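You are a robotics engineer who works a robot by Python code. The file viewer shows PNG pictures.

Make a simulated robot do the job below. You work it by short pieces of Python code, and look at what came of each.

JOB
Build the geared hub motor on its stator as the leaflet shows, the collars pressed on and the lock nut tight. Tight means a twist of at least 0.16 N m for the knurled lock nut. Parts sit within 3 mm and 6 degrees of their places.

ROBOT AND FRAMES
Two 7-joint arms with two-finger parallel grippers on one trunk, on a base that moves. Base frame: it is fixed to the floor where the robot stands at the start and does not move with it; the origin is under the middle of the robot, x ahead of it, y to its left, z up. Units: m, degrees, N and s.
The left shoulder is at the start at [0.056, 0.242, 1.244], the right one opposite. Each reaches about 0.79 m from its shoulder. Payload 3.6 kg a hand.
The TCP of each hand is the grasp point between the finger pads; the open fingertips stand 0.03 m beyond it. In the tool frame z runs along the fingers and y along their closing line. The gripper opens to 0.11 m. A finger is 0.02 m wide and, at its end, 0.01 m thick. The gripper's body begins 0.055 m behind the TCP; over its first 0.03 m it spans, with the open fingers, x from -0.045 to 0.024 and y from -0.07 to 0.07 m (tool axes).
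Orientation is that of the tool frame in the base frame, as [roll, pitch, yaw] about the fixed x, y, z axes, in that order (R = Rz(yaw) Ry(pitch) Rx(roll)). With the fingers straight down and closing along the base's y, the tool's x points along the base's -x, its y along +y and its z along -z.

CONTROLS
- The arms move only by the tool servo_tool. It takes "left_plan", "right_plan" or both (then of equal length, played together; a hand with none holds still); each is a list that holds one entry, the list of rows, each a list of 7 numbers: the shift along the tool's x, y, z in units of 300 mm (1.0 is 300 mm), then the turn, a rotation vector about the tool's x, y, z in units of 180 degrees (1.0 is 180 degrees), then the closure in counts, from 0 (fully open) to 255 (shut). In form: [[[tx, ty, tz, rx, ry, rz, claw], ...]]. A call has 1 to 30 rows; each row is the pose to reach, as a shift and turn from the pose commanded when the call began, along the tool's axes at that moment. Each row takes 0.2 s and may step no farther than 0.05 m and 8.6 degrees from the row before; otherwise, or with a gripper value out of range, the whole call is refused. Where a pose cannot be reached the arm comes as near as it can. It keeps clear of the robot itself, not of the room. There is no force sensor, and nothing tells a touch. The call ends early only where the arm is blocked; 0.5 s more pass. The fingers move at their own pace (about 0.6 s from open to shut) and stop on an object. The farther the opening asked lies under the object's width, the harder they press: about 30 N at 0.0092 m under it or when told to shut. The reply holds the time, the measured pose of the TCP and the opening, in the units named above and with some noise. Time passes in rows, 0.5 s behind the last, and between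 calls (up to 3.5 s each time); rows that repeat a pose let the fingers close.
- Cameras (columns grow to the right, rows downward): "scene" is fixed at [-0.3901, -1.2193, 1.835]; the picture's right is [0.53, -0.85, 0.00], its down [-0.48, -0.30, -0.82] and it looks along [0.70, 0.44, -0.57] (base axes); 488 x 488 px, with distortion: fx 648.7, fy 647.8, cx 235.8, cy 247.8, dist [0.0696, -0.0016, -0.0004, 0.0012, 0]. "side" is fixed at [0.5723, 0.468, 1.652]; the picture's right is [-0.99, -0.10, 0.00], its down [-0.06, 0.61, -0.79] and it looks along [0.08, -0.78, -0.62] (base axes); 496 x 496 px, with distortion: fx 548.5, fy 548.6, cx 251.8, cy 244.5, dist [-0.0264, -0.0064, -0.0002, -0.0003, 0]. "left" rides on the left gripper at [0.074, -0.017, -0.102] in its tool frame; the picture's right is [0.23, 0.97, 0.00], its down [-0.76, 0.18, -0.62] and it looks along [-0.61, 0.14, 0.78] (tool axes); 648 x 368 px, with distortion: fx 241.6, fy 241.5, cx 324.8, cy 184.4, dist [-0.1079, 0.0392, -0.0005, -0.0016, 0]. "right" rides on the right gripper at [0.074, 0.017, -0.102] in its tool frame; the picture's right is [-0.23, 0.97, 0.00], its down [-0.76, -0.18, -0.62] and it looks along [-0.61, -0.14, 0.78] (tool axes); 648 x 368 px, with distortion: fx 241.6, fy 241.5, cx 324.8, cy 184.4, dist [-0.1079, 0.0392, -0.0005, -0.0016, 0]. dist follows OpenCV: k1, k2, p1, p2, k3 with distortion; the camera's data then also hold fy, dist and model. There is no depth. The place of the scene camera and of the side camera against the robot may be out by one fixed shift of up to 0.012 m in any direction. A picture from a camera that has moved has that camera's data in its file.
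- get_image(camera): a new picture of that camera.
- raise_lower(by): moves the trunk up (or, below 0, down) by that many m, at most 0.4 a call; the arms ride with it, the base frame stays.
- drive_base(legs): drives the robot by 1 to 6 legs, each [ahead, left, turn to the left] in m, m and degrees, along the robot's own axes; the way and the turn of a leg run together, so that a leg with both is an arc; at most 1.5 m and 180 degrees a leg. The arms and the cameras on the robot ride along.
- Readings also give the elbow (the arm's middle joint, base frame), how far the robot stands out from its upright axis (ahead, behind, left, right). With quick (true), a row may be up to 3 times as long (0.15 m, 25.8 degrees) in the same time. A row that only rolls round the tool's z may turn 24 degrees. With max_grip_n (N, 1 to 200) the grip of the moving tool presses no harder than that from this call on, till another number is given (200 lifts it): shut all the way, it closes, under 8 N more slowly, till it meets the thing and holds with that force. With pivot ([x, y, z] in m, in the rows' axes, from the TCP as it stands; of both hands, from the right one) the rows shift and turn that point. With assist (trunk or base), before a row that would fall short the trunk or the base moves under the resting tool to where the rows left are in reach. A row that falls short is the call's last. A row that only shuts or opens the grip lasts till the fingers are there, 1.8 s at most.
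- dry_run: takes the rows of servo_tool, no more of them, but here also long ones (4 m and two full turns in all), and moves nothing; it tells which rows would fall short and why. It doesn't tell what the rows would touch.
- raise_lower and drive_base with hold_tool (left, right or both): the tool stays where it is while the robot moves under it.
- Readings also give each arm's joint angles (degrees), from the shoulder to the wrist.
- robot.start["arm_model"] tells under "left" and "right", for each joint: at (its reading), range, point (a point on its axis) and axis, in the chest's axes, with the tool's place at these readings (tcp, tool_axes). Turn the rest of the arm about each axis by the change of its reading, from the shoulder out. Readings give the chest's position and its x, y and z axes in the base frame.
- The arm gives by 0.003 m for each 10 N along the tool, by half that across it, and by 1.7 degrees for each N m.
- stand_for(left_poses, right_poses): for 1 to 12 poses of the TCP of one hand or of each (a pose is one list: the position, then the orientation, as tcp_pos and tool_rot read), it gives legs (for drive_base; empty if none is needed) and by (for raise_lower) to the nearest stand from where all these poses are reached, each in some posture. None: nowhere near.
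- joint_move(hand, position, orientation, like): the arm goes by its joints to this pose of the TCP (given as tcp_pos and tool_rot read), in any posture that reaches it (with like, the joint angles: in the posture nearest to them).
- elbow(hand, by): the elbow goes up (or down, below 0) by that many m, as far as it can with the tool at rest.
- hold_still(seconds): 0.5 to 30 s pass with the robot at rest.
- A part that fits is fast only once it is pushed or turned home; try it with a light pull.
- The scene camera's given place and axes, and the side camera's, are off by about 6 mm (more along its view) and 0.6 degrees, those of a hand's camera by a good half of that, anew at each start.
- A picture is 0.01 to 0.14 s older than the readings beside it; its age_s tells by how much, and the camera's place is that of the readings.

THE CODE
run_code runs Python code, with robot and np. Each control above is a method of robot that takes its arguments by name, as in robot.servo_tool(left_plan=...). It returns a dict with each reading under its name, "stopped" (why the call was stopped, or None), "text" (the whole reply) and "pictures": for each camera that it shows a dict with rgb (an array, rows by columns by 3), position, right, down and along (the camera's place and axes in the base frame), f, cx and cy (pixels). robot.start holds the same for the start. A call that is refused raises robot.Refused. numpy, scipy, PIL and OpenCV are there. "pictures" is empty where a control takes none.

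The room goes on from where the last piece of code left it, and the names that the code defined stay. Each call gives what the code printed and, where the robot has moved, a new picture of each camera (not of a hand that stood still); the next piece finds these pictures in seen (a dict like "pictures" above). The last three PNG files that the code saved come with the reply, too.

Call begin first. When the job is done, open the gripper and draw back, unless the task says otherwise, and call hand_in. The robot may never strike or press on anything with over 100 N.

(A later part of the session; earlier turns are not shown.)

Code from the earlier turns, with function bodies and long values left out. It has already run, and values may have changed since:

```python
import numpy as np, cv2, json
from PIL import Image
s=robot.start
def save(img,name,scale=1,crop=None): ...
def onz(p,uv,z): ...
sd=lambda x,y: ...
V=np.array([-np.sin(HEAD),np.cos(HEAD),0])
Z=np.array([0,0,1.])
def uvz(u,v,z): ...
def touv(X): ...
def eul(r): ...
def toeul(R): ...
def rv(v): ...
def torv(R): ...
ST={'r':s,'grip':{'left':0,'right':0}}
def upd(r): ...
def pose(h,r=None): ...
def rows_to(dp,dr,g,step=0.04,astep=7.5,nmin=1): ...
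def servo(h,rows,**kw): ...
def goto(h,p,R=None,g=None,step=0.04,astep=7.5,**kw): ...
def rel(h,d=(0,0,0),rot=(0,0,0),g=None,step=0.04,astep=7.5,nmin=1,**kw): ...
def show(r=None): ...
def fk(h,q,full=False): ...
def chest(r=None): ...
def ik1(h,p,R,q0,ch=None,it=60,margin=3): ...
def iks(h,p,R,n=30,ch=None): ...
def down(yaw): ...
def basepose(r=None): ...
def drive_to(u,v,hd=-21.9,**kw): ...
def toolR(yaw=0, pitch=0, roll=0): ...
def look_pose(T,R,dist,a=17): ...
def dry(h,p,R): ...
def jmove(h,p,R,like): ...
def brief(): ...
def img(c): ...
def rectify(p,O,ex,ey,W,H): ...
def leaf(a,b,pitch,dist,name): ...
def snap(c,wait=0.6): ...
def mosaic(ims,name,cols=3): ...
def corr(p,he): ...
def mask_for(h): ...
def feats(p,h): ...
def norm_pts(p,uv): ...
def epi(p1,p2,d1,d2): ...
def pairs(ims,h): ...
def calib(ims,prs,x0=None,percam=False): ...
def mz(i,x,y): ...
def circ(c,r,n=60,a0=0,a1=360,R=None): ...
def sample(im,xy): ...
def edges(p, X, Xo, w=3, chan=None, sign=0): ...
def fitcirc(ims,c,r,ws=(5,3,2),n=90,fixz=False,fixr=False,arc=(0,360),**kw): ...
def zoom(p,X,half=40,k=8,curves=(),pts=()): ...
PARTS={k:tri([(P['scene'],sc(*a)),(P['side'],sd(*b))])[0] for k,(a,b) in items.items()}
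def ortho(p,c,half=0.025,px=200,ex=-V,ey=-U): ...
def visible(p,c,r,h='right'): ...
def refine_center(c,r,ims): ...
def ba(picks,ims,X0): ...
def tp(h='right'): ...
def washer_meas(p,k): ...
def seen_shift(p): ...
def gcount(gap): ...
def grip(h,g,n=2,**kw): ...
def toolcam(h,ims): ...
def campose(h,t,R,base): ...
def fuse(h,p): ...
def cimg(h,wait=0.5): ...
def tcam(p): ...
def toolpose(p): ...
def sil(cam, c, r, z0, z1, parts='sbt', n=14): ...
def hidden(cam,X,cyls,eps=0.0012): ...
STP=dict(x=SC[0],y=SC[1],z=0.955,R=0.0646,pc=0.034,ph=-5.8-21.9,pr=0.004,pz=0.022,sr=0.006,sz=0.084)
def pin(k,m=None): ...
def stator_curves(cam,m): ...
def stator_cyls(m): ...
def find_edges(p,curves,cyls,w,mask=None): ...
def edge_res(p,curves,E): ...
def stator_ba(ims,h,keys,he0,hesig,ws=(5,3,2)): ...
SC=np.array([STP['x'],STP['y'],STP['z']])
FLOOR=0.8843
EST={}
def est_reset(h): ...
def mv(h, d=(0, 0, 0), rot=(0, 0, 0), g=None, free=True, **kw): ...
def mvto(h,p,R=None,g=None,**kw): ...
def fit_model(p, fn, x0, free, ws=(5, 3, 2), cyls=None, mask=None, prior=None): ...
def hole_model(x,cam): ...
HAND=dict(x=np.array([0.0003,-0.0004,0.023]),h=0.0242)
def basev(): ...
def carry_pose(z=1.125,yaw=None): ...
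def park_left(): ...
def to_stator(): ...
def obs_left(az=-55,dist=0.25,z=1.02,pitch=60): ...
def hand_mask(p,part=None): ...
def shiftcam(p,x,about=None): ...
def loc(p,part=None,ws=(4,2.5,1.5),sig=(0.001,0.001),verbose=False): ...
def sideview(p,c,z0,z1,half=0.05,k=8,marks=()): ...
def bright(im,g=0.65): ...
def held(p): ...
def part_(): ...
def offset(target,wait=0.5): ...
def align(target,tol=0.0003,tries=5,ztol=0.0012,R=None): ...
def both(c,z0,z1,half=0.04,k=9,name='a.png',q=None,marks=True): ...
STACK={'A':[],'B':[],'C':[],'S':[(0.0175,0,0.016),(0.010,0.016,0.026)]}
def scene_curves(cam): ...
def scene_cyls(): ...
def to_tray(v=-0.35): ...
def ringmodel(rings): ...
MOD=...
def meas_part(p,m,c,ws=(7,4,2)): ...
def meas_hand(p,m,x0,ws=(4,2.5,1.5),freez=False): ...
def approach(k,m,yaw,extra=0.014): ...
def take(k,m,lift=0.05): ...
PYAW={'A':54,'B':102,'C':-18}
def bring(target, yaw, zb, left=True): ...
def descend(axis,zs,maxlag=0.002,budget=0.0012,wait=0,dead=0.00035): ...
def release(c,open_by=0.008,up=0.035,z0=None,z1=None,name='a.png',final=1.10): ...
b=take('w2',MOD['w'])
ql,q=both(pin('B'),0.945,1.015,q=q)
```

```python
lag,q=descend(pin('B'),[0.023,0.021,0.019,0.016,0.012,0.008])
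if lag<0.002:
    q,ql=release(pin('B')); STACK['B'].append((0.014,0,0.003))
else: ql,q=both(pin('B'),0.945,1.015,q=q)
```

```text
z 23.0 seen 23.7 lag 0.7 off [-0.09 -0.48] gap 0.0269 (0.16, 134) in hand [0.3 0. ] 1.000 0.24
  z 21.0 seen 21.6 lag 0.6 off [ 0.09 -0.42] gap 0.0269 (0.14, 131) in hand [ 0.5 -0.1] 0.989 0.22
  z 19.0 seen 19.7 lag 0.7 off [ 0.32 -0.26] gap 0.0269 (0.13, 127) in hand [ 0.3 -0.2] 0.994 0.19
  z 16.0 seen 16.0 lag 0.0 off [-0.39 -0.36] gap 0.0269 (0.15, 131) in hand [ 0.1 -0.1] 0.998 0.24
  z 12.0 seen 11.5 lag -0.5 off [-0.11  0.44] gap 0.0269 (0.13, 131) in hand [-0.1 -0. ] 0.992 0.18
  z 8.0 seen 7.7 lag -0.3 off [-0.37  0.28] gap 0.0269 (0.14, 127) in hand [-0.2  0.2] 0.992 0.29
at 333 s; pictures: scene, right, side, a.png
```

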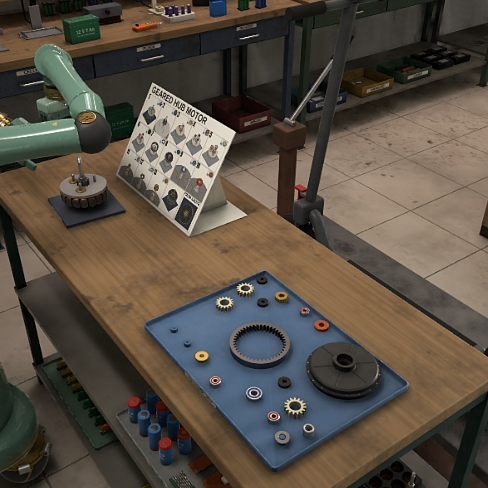

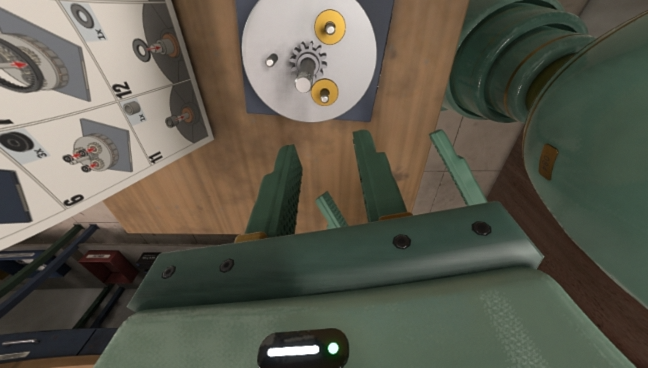

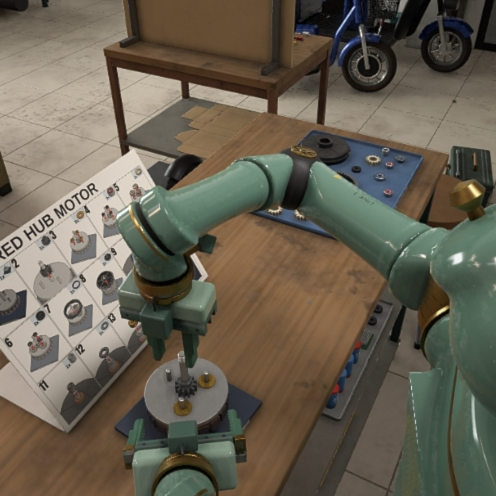

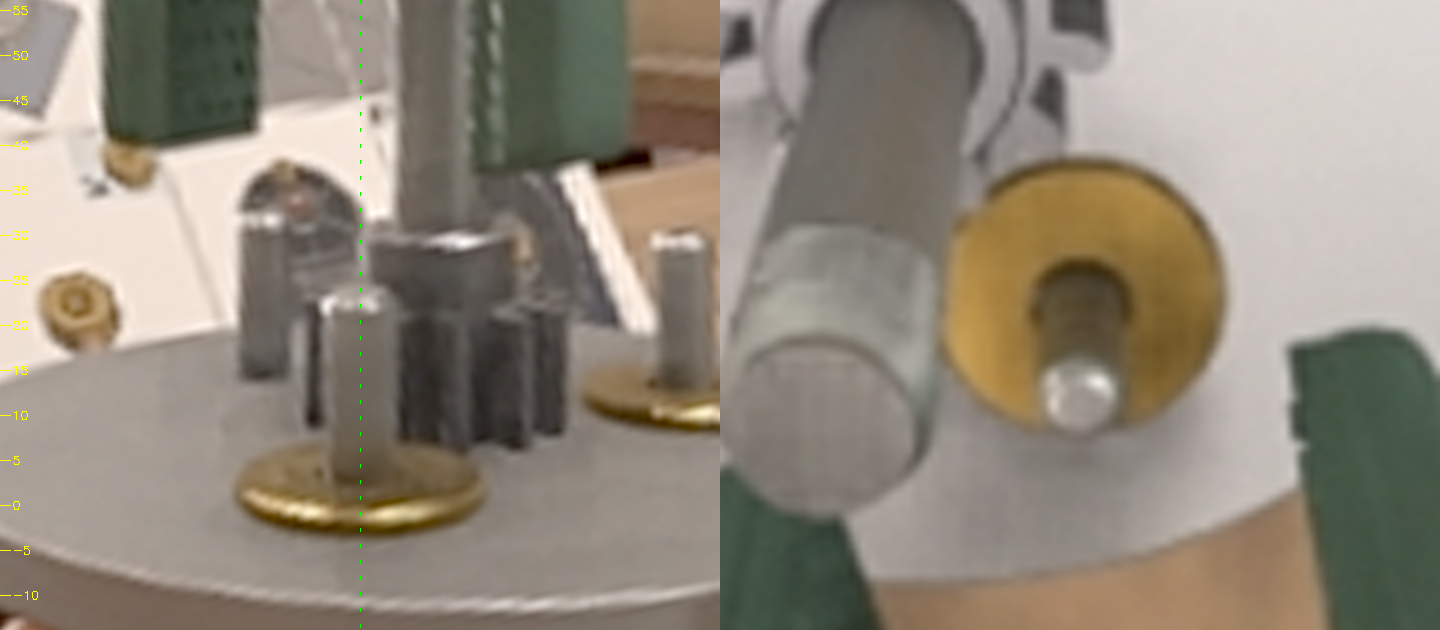

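```python
MOD['w']['h']=0.003; STP['pz']=0.023
to_tray(-0.40)
p,x=approach('w3',MOD['w'],0); b=take('w3',MOD['w']); save(b,'b.png')
HAND['x']=(HAND['x']+HAND['xz'])/2
bring(pin('C'),PYAW['C'],0.04)
d,q=align(pin('C')+0.0255*Z,tol=0.0004)
ql,q=both(pin('C'),0.945,1.015,q=q); brief()
```

```text
base uv [ 0.1921 -0.3941  0.    ] -0.7
  part [ 0.6098 -0.4658  0.896 ] scale 0.993 fit 0.17 83 off [  1.3   0.2 -28.9]
  part [ 0.6099 -0.4661  0.896 ] scale 0.99 fit 0.21 83 off [ -1.    0.6 -13.2]
  part [ 0.6114 -0.4649  0.896 ] scale 0.994 fit 0.25 83 off [ 0.6 -0.  -0.2]
  part [ 0.611  -0.4658  0.896 ] scale 0.998 fit 0.25 83 off [-0.5  0.5 -0.1]
  gap 0.0273 0.0273 in hand [ 0.4817 -0.393  24.1078  1.0036] 0.28 67 free z [ 0.8456 -0.3298 23.5057] 0.27
base uv [0.1916 0.3285 0.    ] -0.6
  in hand now [ 0.7644 -0.1647 23.8068  0.9819] 0.34 gap 0.0272
  off uvz mm [  2.42  -1.2  -13.85] tilt [0.15 0.12] (0.14, 117)
  off uvz mm [-0.56  0.22 -0.11] tilt [0.19 0.14] (0.13, 113)
  off uvz mm [-0.51  0.22 -0.22] tilt [0.19 0.14] (0.15, 112)
  off uvz mm [-0.18 -0.51  0.38] tilt [0.23 0.17] (0.11, 103)
  off uvz mm [-0.19  0.35 -0.1 ] tilt [0.17 0.15] (0.15, 107)
left uvz [0.6155 0.3416 1.0314] rot [179.6, 59.8, 102.9] gap 0.1102 [71.5, 17.0, -78.3, 114.4, 62.5, -53.6, 36.7] elb [0.4033 0.733  1.0749]
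right uvz [0.7206 0.2349 1.006 ] rot [-180.0, 0.2, 139.8] gap 0.0272 [102.7, 56.2, -97.4, 109.1, 124.1, -104.1, 124.8] elb [ 0.6123 -0.0314  1.2169]
base [0.1916 0.3282 0.    ] -0.6 chest [0.2368 0.3418 1.2043] t 371.6
at 372 s; pictures: scene, right, side, b.png, a.png
```

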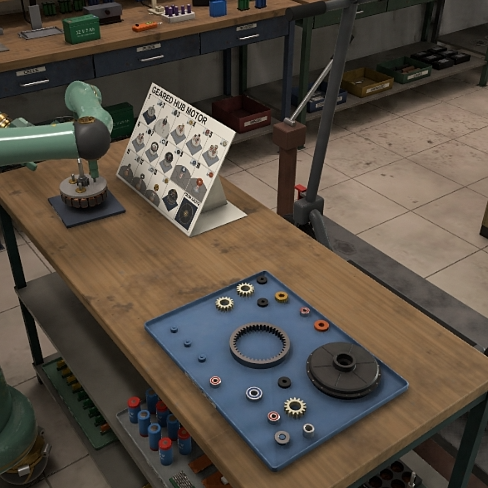

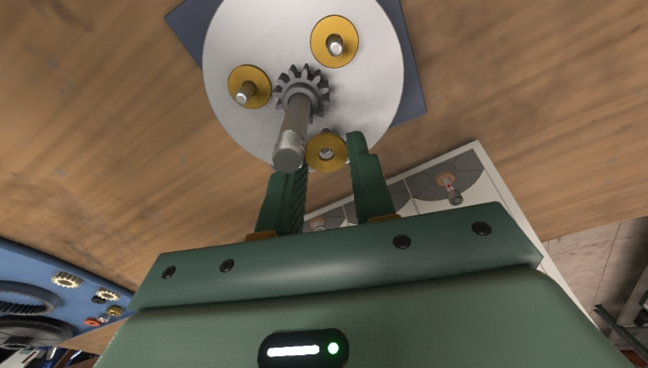

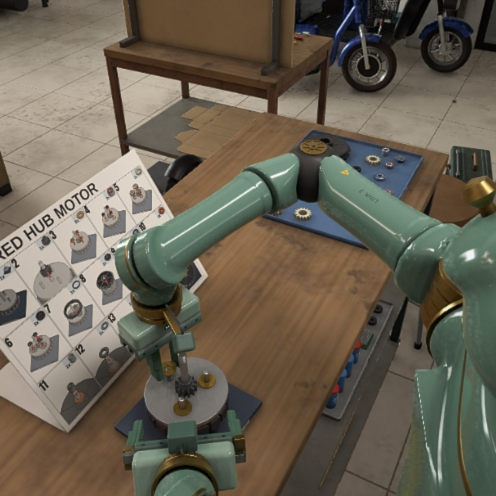

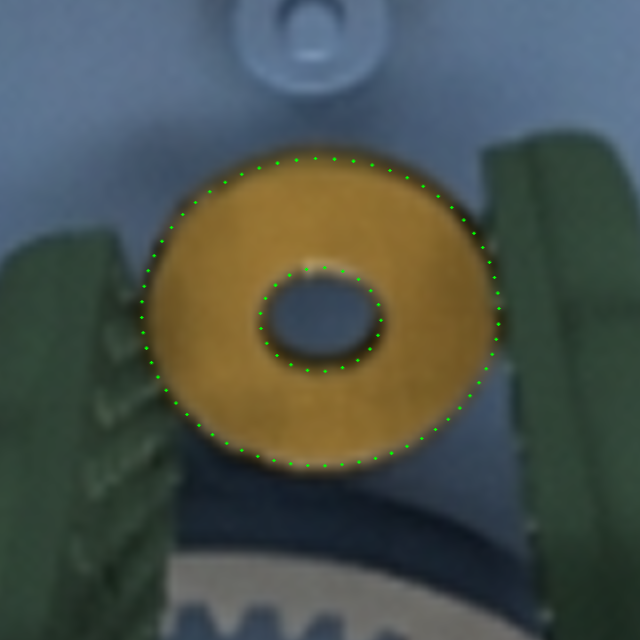

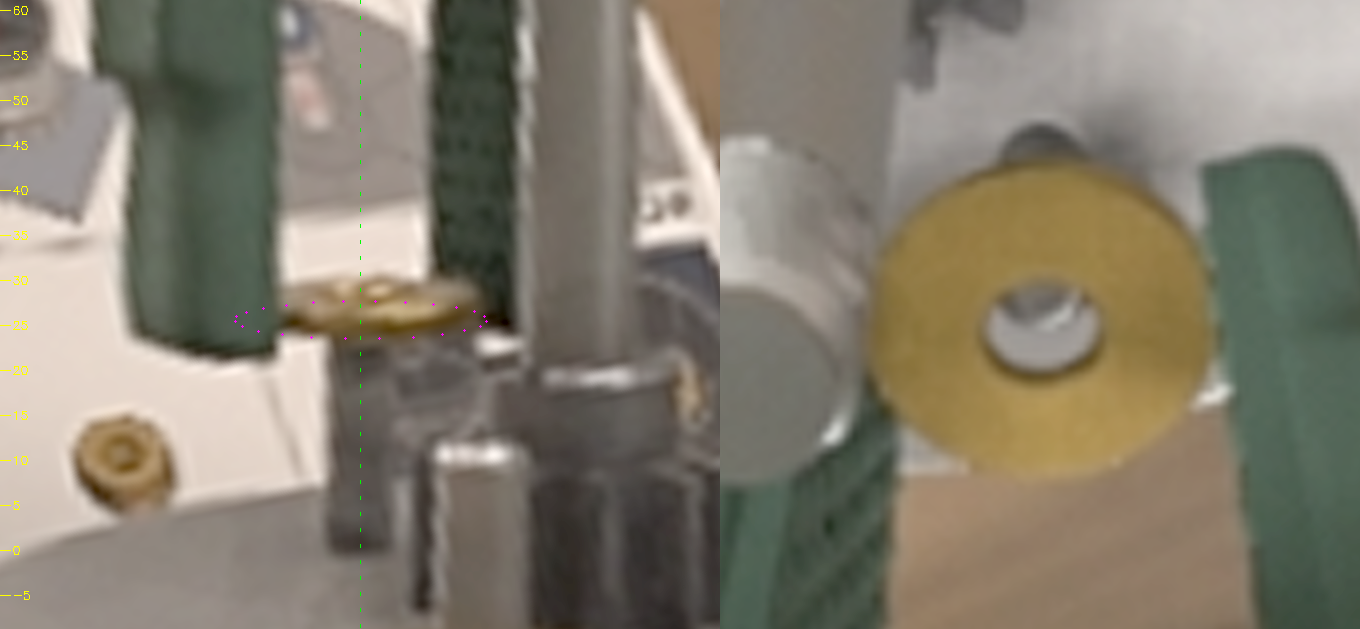

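```python
lag,q=descend(pin('C'),[0.0235,0.0215,0.019,0.016,0.012,0.007])
if lag<0.002:
    q,ql=release(pin('C')); STACK['C'].append((0.014,0,0.003))
    to_tray(-0.45); IM=[]
    for k,yaw,pitch,z in (('b1',90,30,0.955),('b1',90,0,0.955),('b1',45,0,0.945),('b1',0,0,0.945)):
        r=goto('right',np.r_[PARTS[k][:2],z]-0.05*np.sin(np.radians(pitch))*V*2,toolR(yaw,pitch),g=gcount(0.04)); IM.append(cimg('right'))
    RD_=(1,-0.5,-0.5)
    for r0,sg in((0.0095,-1),(0.0065,1)):
        x,e,n=fitcirc(IM,PARTS['b1'],r0,chan=RD_,sign=sg); print(touv(x[:3]),x[3],e,n)
    xh,e,n=fitcirc(IM,x[:3],0.0044,ws=(2,1.5),fixz=True,chan=(.33,.33,.33),sign=1); print(xh,e)
    mosaic([zoom(p,PARTS['b1'],(35,30),10,[circ(x[:3],0.011,24),circ(np.r_[x[:2],FLOOR],0.011,24)]) for p in IM],'b.png',2)
else: ql,q=both(pin('C'),0.945,1.015,q=q)
```

```text
z 23.5 seen 23.8 lag 0.3 off [ 0.14 -0.37] gap 0.0272 (0.15, 109) in hand [0.3 0.2] 0.996 0.27
  z 21.5 seen 21.9 lag 0.4 off [0.3  0.35] gap 0.0272 (0.15, 109) in hand [0.3 0.3] 0.987 0.26
  z 19.0 seen 18.6 lag -0.4 off [0.09 0.19] gap 0.0272 (0.16, 113) in hand [0.3 0.2] 0.984 0.24
  z 16.0 seen 15.3 lag -0.7 off [0.03 0.15] gap 0.0272 (0.13, 111) in hand [0.3 0.2] 0.991 0.22
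  z 12.0 seen 11.7 lag -0.3 off [-0.04 -0.1 ] gap 0.0272 (0.12, 112) in hand [0.5 0.1] 0.990 0.22
  z 7.0 seen 7.0 lag 0.0 off [-0.05  0.24] gap 0.0272 (0.14, 110) in hand [0.4 0.1] 0.992 0.30
base uv [ 0.1866 -0.4302  0.    ] -0.4
[ 0.5946 -0.5381  0.8966] 0.009494946421074521 0.37584370870930917 360
[ 0.5946 -0.5382  0.8968] 0.0060057063110559175 0.43119825499744474 360
[ 0.3507 -0.7214  0.8968  0.0043] 0.4659575739499777
at 400 s; pictures: scene, right, left, side, a.png, b.png
```

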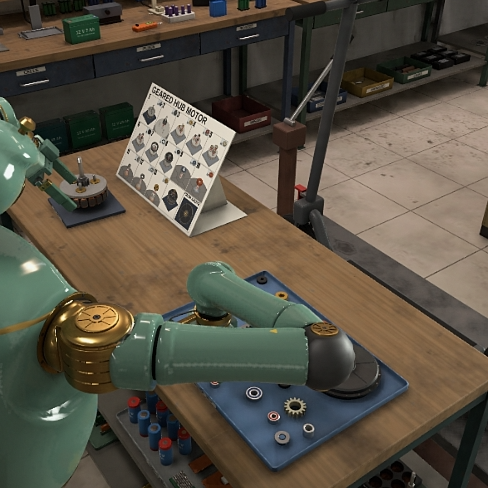

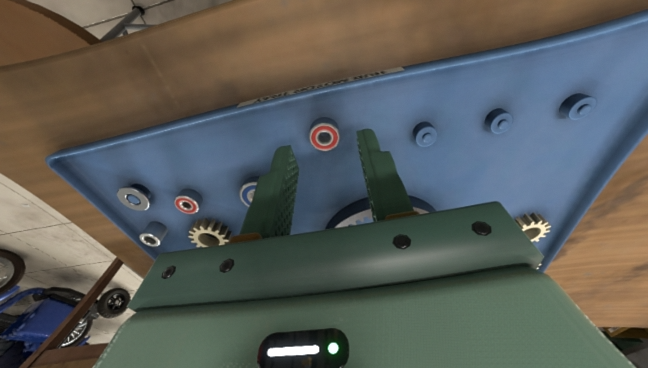

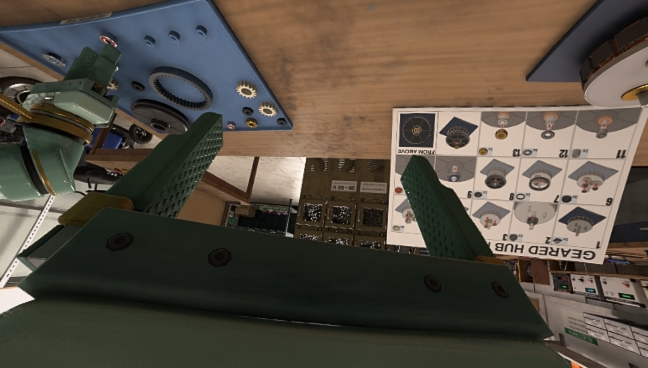

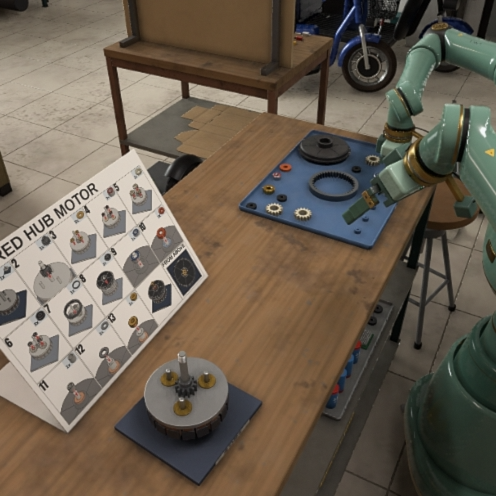

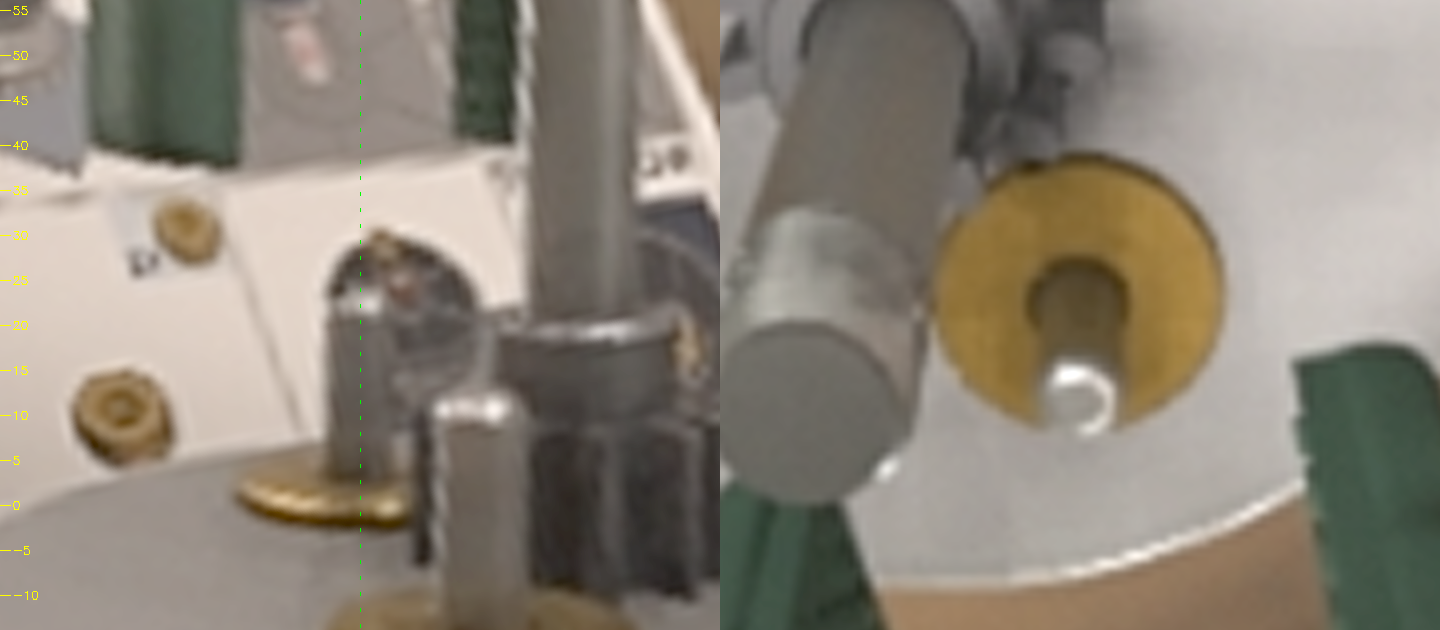

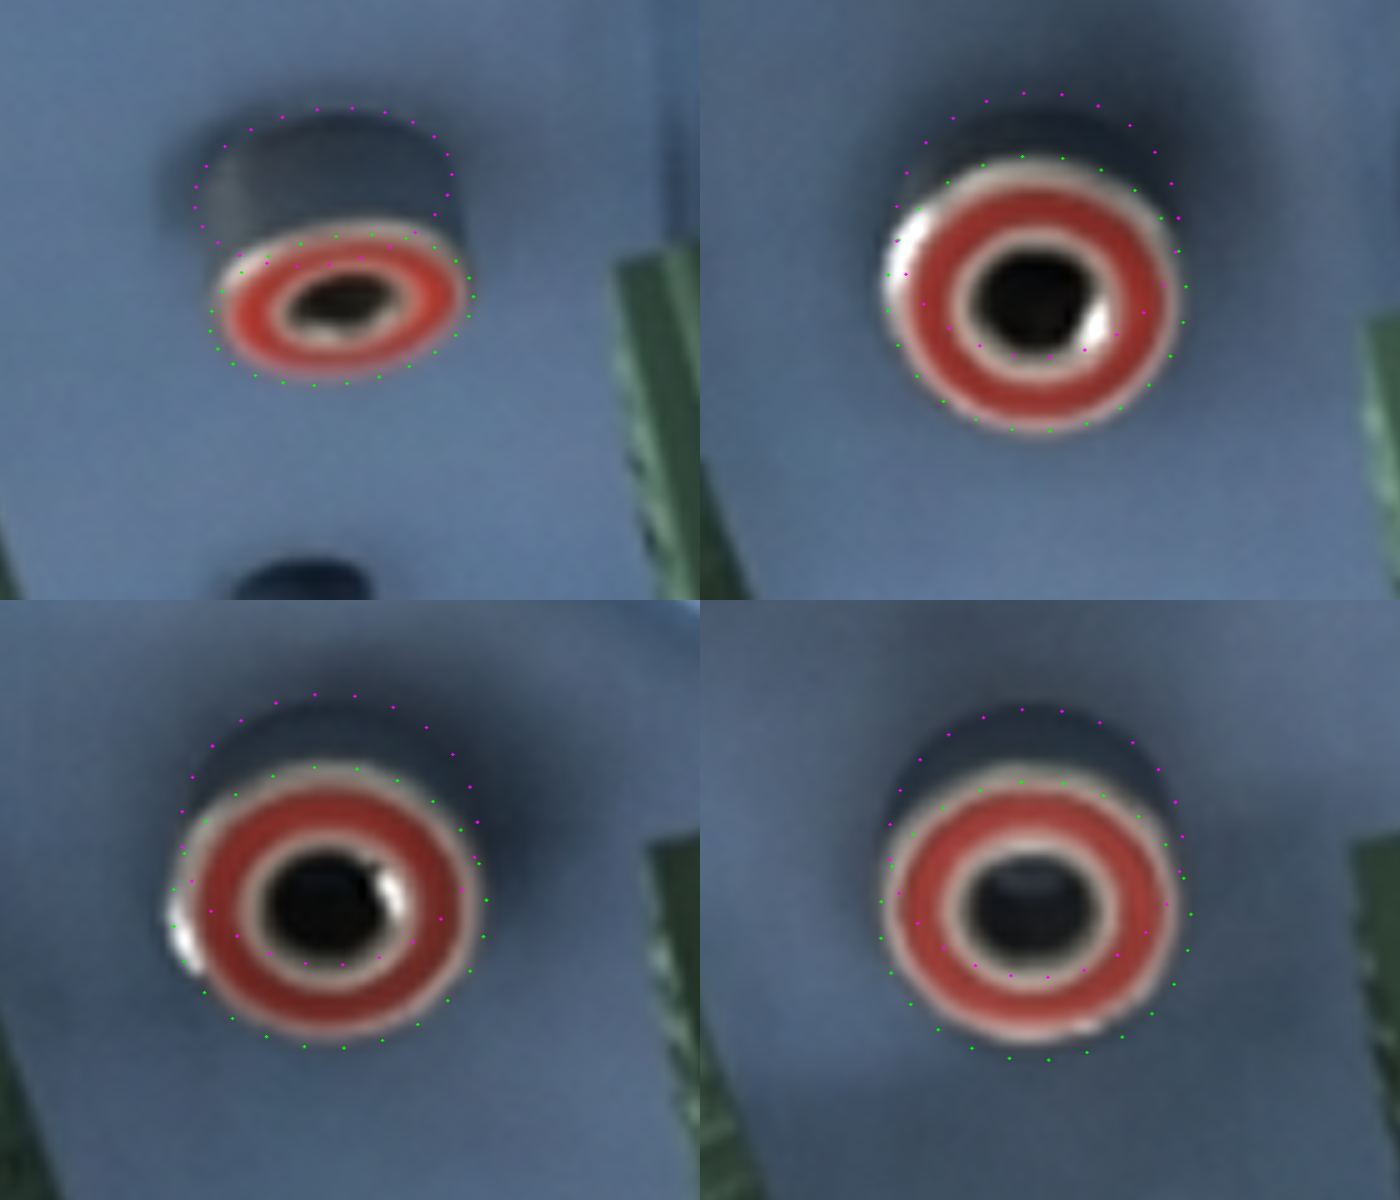

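```python
G_=(.33,.33,.33)
MOD['b']=dict(fn=ringmodel([(0.0094,0,dict(chan=RD_,sign=-1)),(0.006,0,dict(chan=RD_,sign=1))]),r=0.011,h=0.012,top=0.8963,tz=0.0215,N=15)
p,x=approach('b1',MOD['b'],0); b=take('b1',MOD['b']); save(b,'b.png')
bring(pin('A'),PYAW['A'],0.04)
d,q=align(pin('A')+0.0255*Z,tol=0.0004)
ql,q=both(pin('A'),0.945,1.015,q=q); brief()
```

```text
part [ 0.5945 -0.5381  0.8963] scale 1.014 fit 0.11 69 off [  0.6  -1.7 -31.1]
  part [ 0.595  -0.5382  0.8963] scale 1.01 fit 0.11 69 off [ -0.1   0.6 -13.9]
  part [ 0.5941 -0.5384  0.8963] scale 1.006 fit 0.15 69 off [-0.9  0.2  1.3]
  part [ 0.595  -0.538   0.8963] scale 1.005 fit 0.16 69 off [0.2 0.2 0.5]
  gap 0.0212 0.0212 in hand [-1.1121 -0.2463 21.3617  1.0103] 0.13 65 free z [-0.3072 -0.071  20.0618] 0.14
base uv [0.2011 0.3182 0.    ] -0.4
  in hand now [-0.9403 -0.427  21.3617  0.9857] 0.26 gap 0.0212
  off uvz mm [  0.9    0.58 -14.36] tilt [-0.2   0.02] (0.11, 104)
  off uvz mm [-0.34 -1.23  0.47] tilt [-0.23  0.03] (0.12, 92)
  off uvz mm [-0.21 -0.12 -0.13] tilt [-0.22  0.04] (0.1, 91)
left uvz [0.6136 0.3399 1.0359] rot [-180.0, 60.1, 103.0] gap 0.1102 [72.2, 18.5, -78.0, 115.7, 64.3, -53.0, 35.5] elb [0.3997 0.7382 1.0766]
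right uvz [0.6668 0.21   1.0132] rot [179.9, 0.2, -147.7] gap 0.0212 [93.1, 63.2, -84.1, 123.8, 126.4, -113.1, 64.8] elb [ 0.5956 -0.0718  1.1895]
base [0.2012 0.3179 0.    ] -0.4 chest [0.2377 0.3336 1.2044] t 424.3
at 424 s; pictures: scene, right, left, side, b.png, a.png
```

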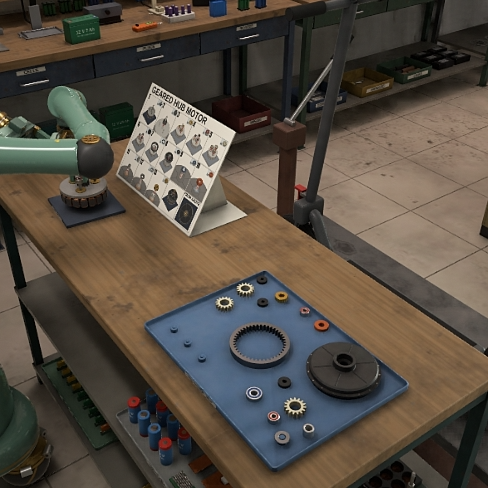

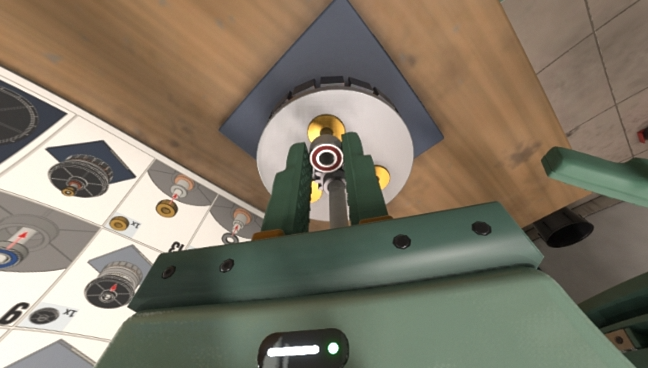

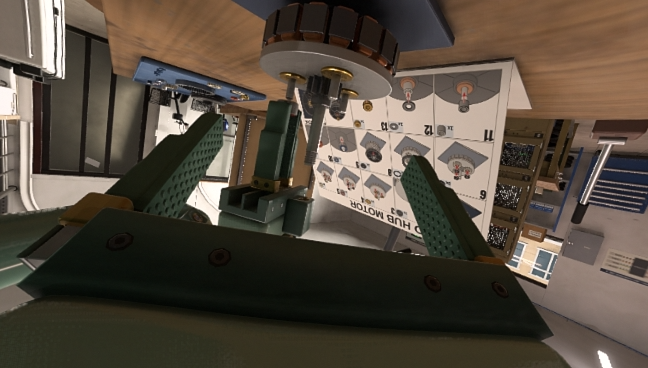

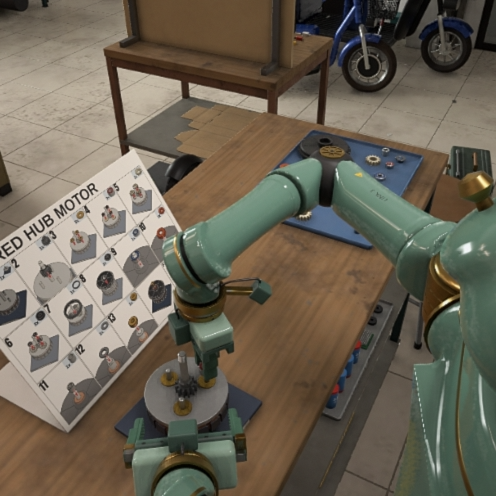

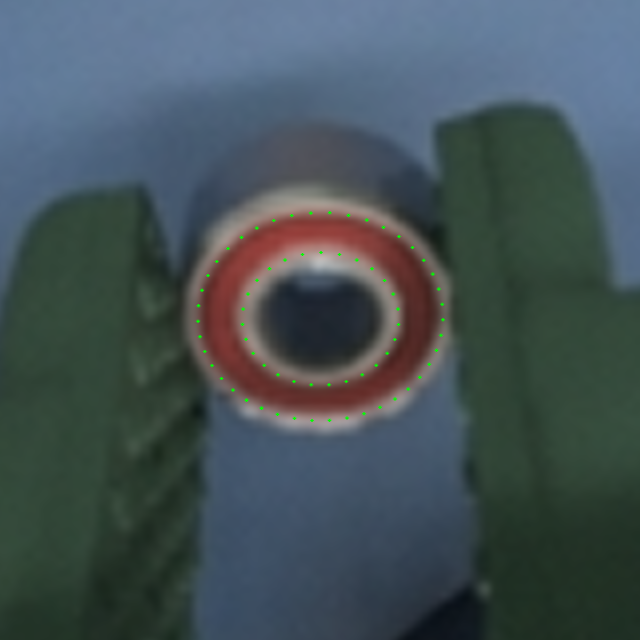

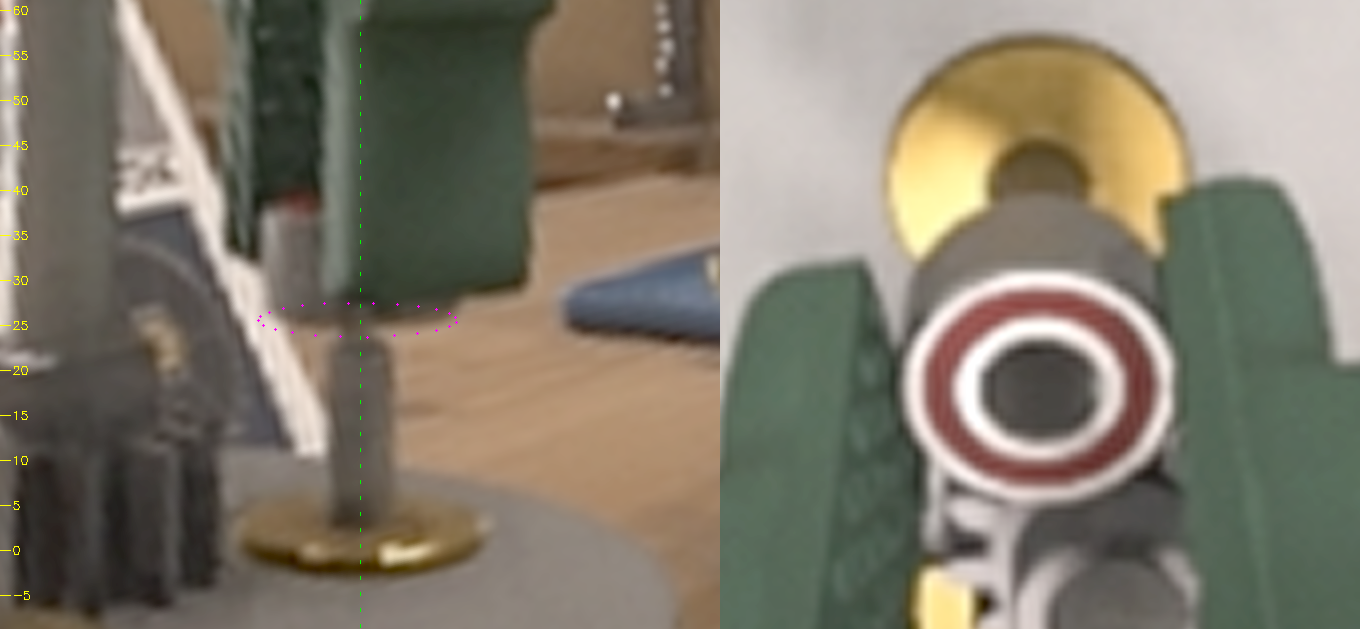

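```python
def put(k,zs,zseat,stack,**kw):
    lag,q=descend(pin(k),zs)
    if lag<0.002:
        lag,q=descend(pin(k),[zseat+0.0005,zseat-0.001,zseat-0.002],maxlag=0.0012,budget=0)
        q,ql=release(pin(k),**kw); STACK[k].append(stack); return True
    ql,q=both(pin(k),0.945,1.015,q=q); return False
put('A',[0.0235,0.0215,0.019,0.016,0.012,0.008,0.005],0.0025,(0.011,0.003,0.015))
```

```text
z 23.5 seen 23.7 lag 0.2 off [ 0.07 -0.24] gap 0.0212 (0.14, 90) in hand [ 0.1 -0.1] 0.991 0.18
  z 21.5 seen 21.5 lag -0.0 off [-0.85 -0.42] gap 0.0212 (0.12, 88) in hand [ 0.1 -0.1] 0.990 0.18
  z 19.0 seen 18.6 lag -0.4 off [-0.44 -0.11] gap 0.0212 (0.15, 87) in hand [ 0.1 -0.2] 0.987 0.20
  z 16.0 seen 15.7 lag -0.3 off [-0.08 -0.22] gap 0.0212 (0.14, 86) in hand [ 0.1 -0.1] 0.991 0.19
  z 12.0 seen 12.3 lag 0.3 off [-0.03 -0.24] gap 0.0212 (0.13, 84) in hand [ 0.1 -0.1] 0.993 0.19
  z 8.0 seen 7.9 lag -0.1 off [-0.14 -0.24] gap 0.0212 (0.16, 81) in hand [ 0.1 -0.1] 0.998 0.27
  z 5.0 seen 5.5 lag 0.5 off [-0.2  -0.17] gap 0.0212 (0.16, 79) in hand [ 0.  -0.1] 1.000 0.30
  z 3.0 seen 2.7 lag -0.3 off [-0.1  -0.29] gap 0.0212 (0.2, 77) in hand [-0.2  0. ] 1.017 0.34
  z 1.5 seen 2.5 lag 1.0 off [-0.09 -0.28] gap 0.0212 (0.21, 77) in hand [-0.2 -0. ] 1.014 0.36
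  z 0.5 seen 2.5 lag 2.0 off [-0.03 -0.29] gap 0.0212 (0.17, 77) in hand [-0.2 -0.2] 1.009 0.35
  held up
at 434 s; pictures: scene, right, side, a.png
```

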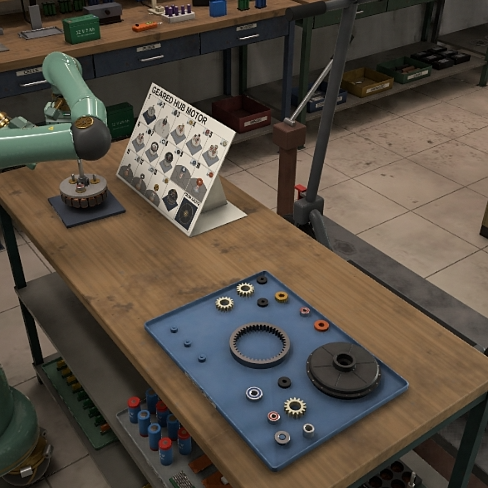

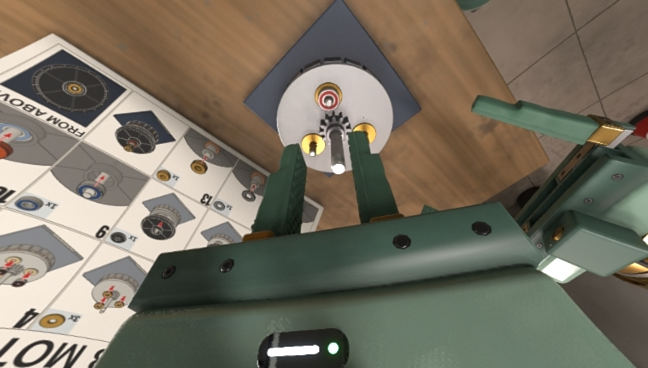

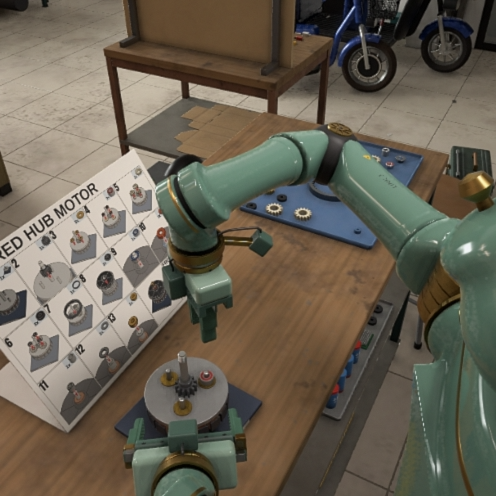

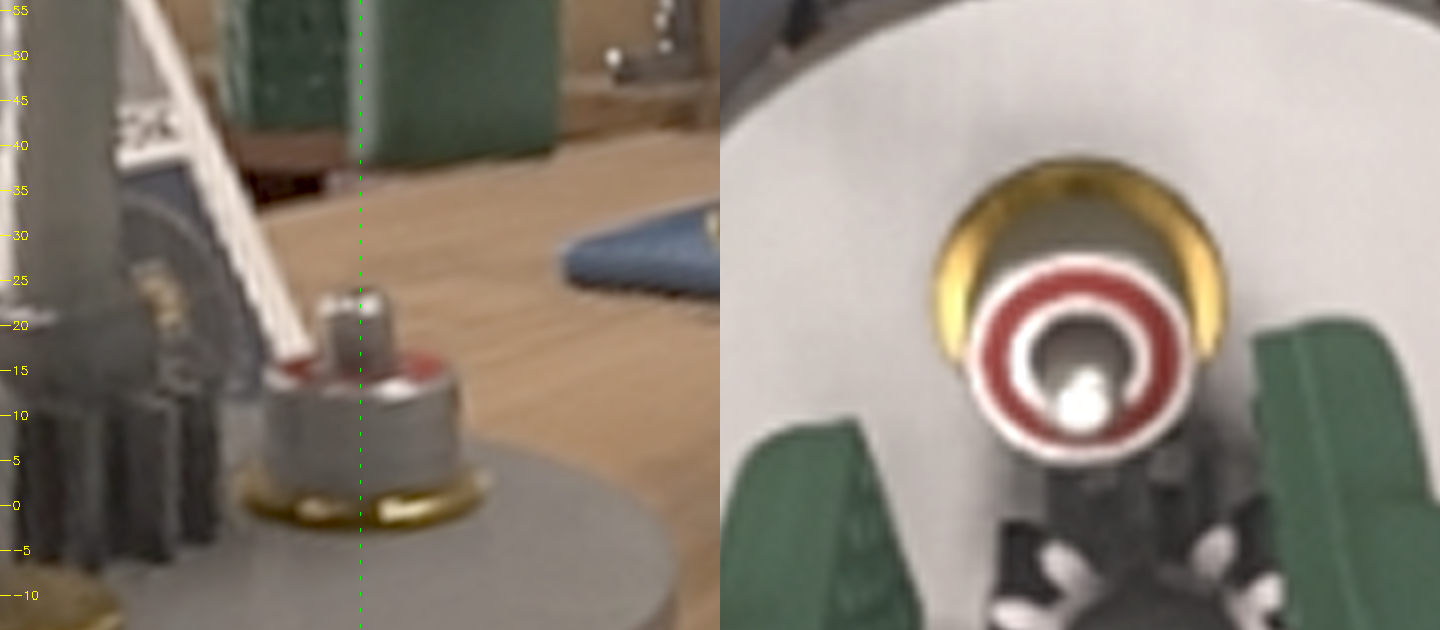

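```python
ps=seen['side']; print('stool foot',touv(onz(ps,(418,346),0)),'seat edge',[touv(onz(ps,(478,207),z)) for z in(0.45,0.6,0.7)],'table leg',touv(onz(ps,(394,340),0)))
print('toolbox',touv(onz(s['pictures']['side'],(470,215),0)))
to_tray(-0.52)
p,x=approach('b2',MOD['b'],15); b=take('b2',MOD['b']); save(b,'b.png')
bring(pin('B'),PYAW['B'],0.04)
d,q=align(pin('B')+0.0255*Z,tol=0.0004)
ql,q=both(pin('B'),0.945,1.015,q=q); brief()
```

```text
stool foot [ 0.4556 -0.9482 -0.    ] seat edge [array([ 0.4025, -1.3334,  0.45  ]), array([ 0.3968, -1.0862,  0.6   ]), array([ 0.393 , -0.9214,  0.7   ])] table leg [ 0.5493 -0.9348 -0.    ]
toolbox [ 0.4441 -1.9774  0.    ]
base uv [ 0.1885 -0.5292  0.    ] -0.0
  part [ 0.6309 -0.6747  0.8963] scale 1.014 fit 0.1 69 off [ -1.7  -2.7 -29.5]
  part [ 0.6306 -0.6749  0.8963] scale 1.006 fit 0.08 69 off [  1.    0.5 -13.1]
  part [ 0.6316 -0.6745  0.8963] scale 1.008 fit 0.15 69 off [ 0.6 -0.4  0.1]
  part [ 0.6316 -0.6746  0.8963] scale 1.01 fit 0.13 69 off [ 0.6 -0.3  0.1]
  gap 0.0211 0.0211 in hand [-1.1393 -0.4277 21.6945  1.0169] 0.18 60 free z [ 0.171  -0.1364 19.5733] 0.18
base uv [0.1891 0.3216 0.    ] -1.3
  in hand now [-0.747  -0.5023 21.6945  0.9922] 0.34 gap 0.0211
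  off uvz mm [ -0.67   1.53 -13.77] tilt [ 0.02 -0.14] (0.13, 129)
  off uvz mm [0.85 0.43 0.03] tilt [ 0.01 -0.22] (0.16, 118)
  off uvz mm [-0.29 -0.45 -0.4 ] tilt [-0.06 -0.07] (0.17, 120)
  off uvz mm [ 0.58 -0.2   0.28] tilt [-0.05 -0.11] (0.15, 117)
  off uvz mm [ 0.04 -0.31 -0.09] tilt [-0.06 -0.03] (0.14, 117)
left uvz [0.6148 0.3395 1.0358] rot [-179.8, 59.9, 103.4] gap 0.1102 [72.4, 17.2, -78.3, 113.5, 63.4, -52.8, 36.2] elb [0.4003 0.7345 1.0789]
right uvz [0.6736 0.269  1.0136] rot [-179.9, 0.0, -99.8] gap 0.0211 [82.7, 50.0, -71.5, 115.0, 128.3, -125.1, 25.3] elb [ 0.6114 -0.0093  1.154 ]
base [0.1891 0.3213 0.    ] -1.3 chest [0.2289 0.3395 1.2056] t 472.7
at 473 s; pictures: scene, right, side, b.png, a.png
```

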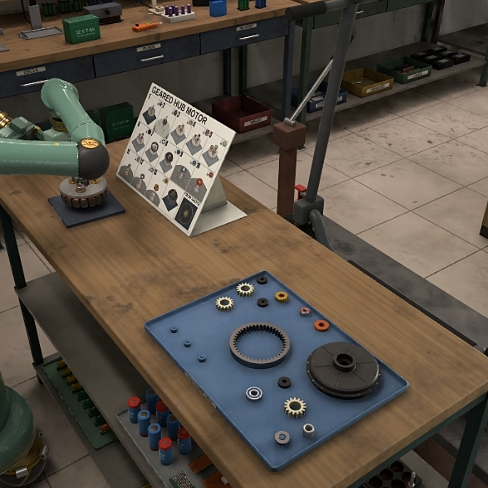

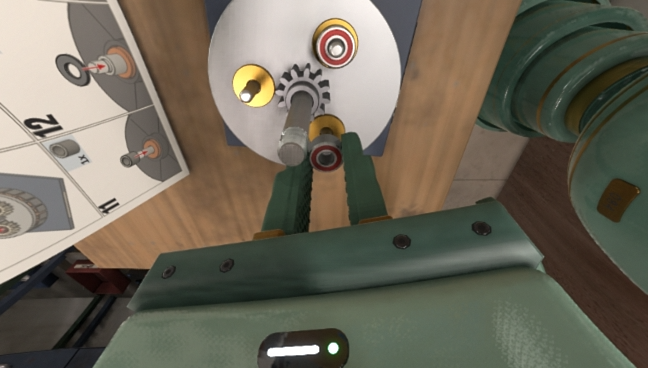

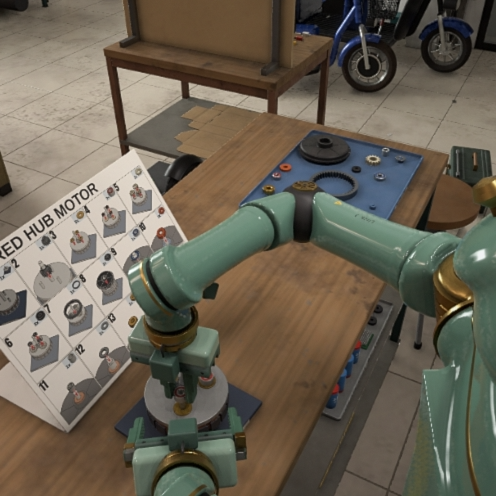

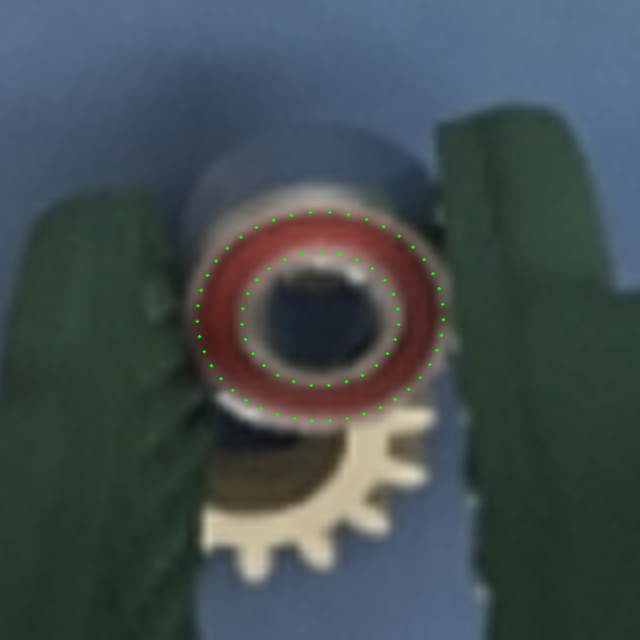

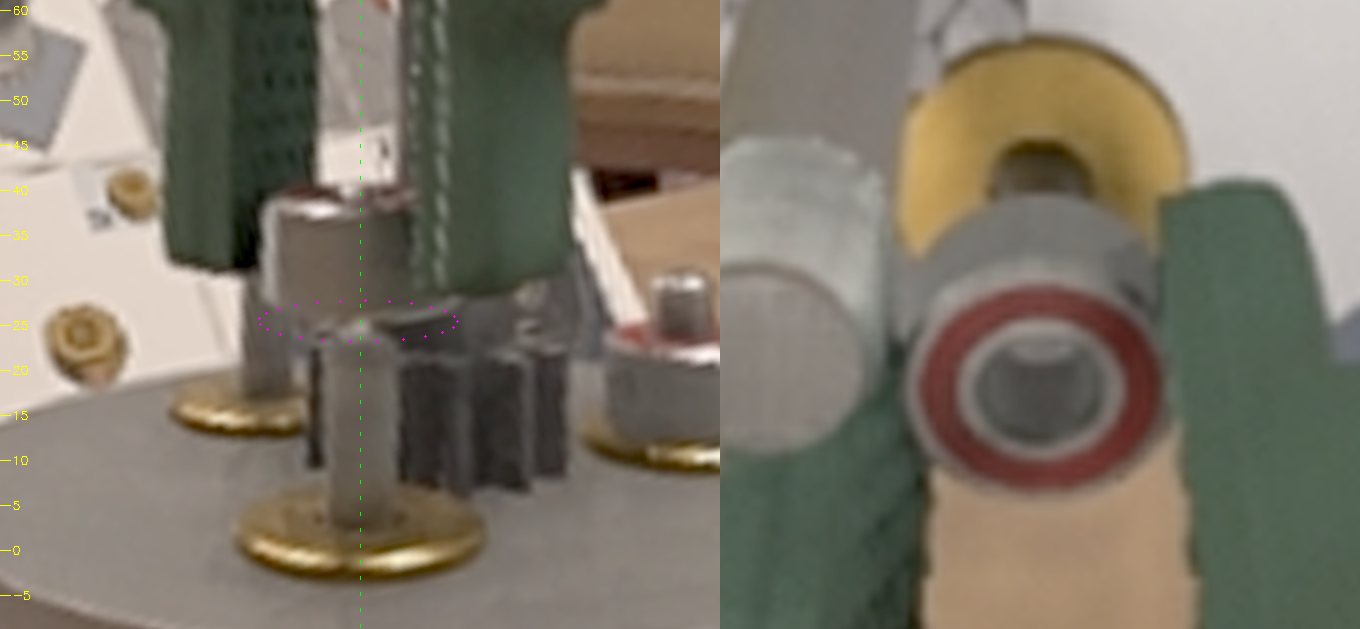

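```python
ok=put('B',[0.0235,0.0215,0.019,0.016,0.012,0.008,0.005],0.0025,(0.011,0.003,0.015),name='c.png')
if ok:
    to_tray(-0.30)
    p,x=approach('b3',MOD['b'],0); b=take('b3',MOD['b']); save(b,'b.png')
    bring(pin('C'),PYAW['C'],0.04)
    d,q=align(pin('C')+0.0255*Z,tol=0.0004)
    ql,q=both(pin('C'),0.945,1.015,q=q); brief()
```

```text
z 23.5 seen 23.1 lag -0.4 off [ 0.23 -0.14] gap 0.0211 (0.16, 120) in hand [ 0.4 -0.1] 0.995 0.38
  z 21.5 seen 21.2 lag -0.3 off [-0.87 -0.35] gap 0.0211 (0.14, 120) in hand [ 0.3 -0.1] 0.995 0.41
  z 19.0 seen 18.9 lag -0.1 off [-0.04 -0.77] gap 0.0211 (0.14, 117) in hand [ 0.3 -0.1] 0.998 0.39
  z 16.0 seen 16.8 lag 0.8 off [ 0.16 -0.65] gap 0.0211 (0.18, 112) in hand [ 0.2 -0.1] 1.001 0.36
  z 12.0 seen 12.3 lag 0.3 off [ 0.11 -0.67] gap 0.0211 (0.14, 110) in hand [ 0.1 -0.1] 1.010 0.20
  z 8.0 seen 8.2 lag 0.2 off [ 0.11 -0.63] gap 0.0211 (0.17, 114) in hand [ 0.1 -0.1] 1.008 0.23
  z 5.0 seen 6.2 lag 1.2 off [ 0.18 -0.65] gap 0.0211 (0.15, 113) in hand [ 0.2 -0.1] 1.008 0.17
  z 3.0 seen 2.6 lag -0.4 off [ 0.2  -0.65] gap 0.0211 (0.14, 112) in hand [-0.1 -0.2] 1.026 0.34
  z 1.5 seen 1.6 lag 0.1 off [ 0.24 -0.7 ] gap 0.0211 (0.14, 108) in hand [ 0.1 -0.1] 1.016 0.28
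  z 0.5 seen 1.6 lag 1.1 off [ 0.18 -0.7 ] gap 0.0211 (0.14, 110) in hand [-0.  -0.1] 1.016 0.25
base uv [ 0.1926 -0.29    0.    ] -0.4
  part [ 0.8773 -0.4804  0.8963] scale 1.006 fit 0.08 69 off [ -1.2   0.5 -30.5]
  part [ 0.8781 -0.4807  0.8963] scale 1.005 fit 0.11 69 off [ -0.    0.2 -13.3]
  part [ 0.8782 -0.4805  0.8963] scale 1.002 fit 0.15 69 off [-0.7  0.8 -0.4]
  part [ 0.8768 -0.4798  0.8963] scale 1.004 fit 0.15 69 off [-0.9 -0.8  0.2]
  gap 0.021 0.021 in hand [ 1.5451 -0.2299 21.4505  0.9917] 0.16 63 free z [ 0.9002 -0.375  22.5325] 0.16
base uv [0.1974 0.3136 0.    ] -0.9
  in hand now [ 1.5648 -0.2492 21.4505  0.981 ] 0.18 gap 0.021
  off uvz mm [  0.37   0.73 -11.83] tilt [0.04 0.03] (0.11, 106)
  off uvz mm [-0.28  0.56 -0.78] tilt [0.02 0.09] (0.14, 100)
  off uvz mm [-0.02 -0.06 -0.15] tilt [-0.03  0.06] (0.15, 98)
left uvz [0.6185 0.3425 1.0317] rot [-179.9, 60.2, 103.3] gap 0.1102 [72.2, 20.0, -78.4, 117.0, 63.2, -52.8, 36.9] elb [0.4098 0.7381 1.072 ]
right uvz [0.7229 0.2347 1.0135] rot [179.8, 0.1, 139.8] gap 0.021 [102.5, 54.7, -95.4, 110.1, 125.6, -106.1, 127.8] elb [ 0.6258 -0.0362  1.214 ]
base [0.1974 0.3132 0.    ] -0.9 chest [0.2453 0.3314 1.2022] t 518.4
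at 518 s; pictures: scene, right, left, side, c.png, b.png, a.png
```

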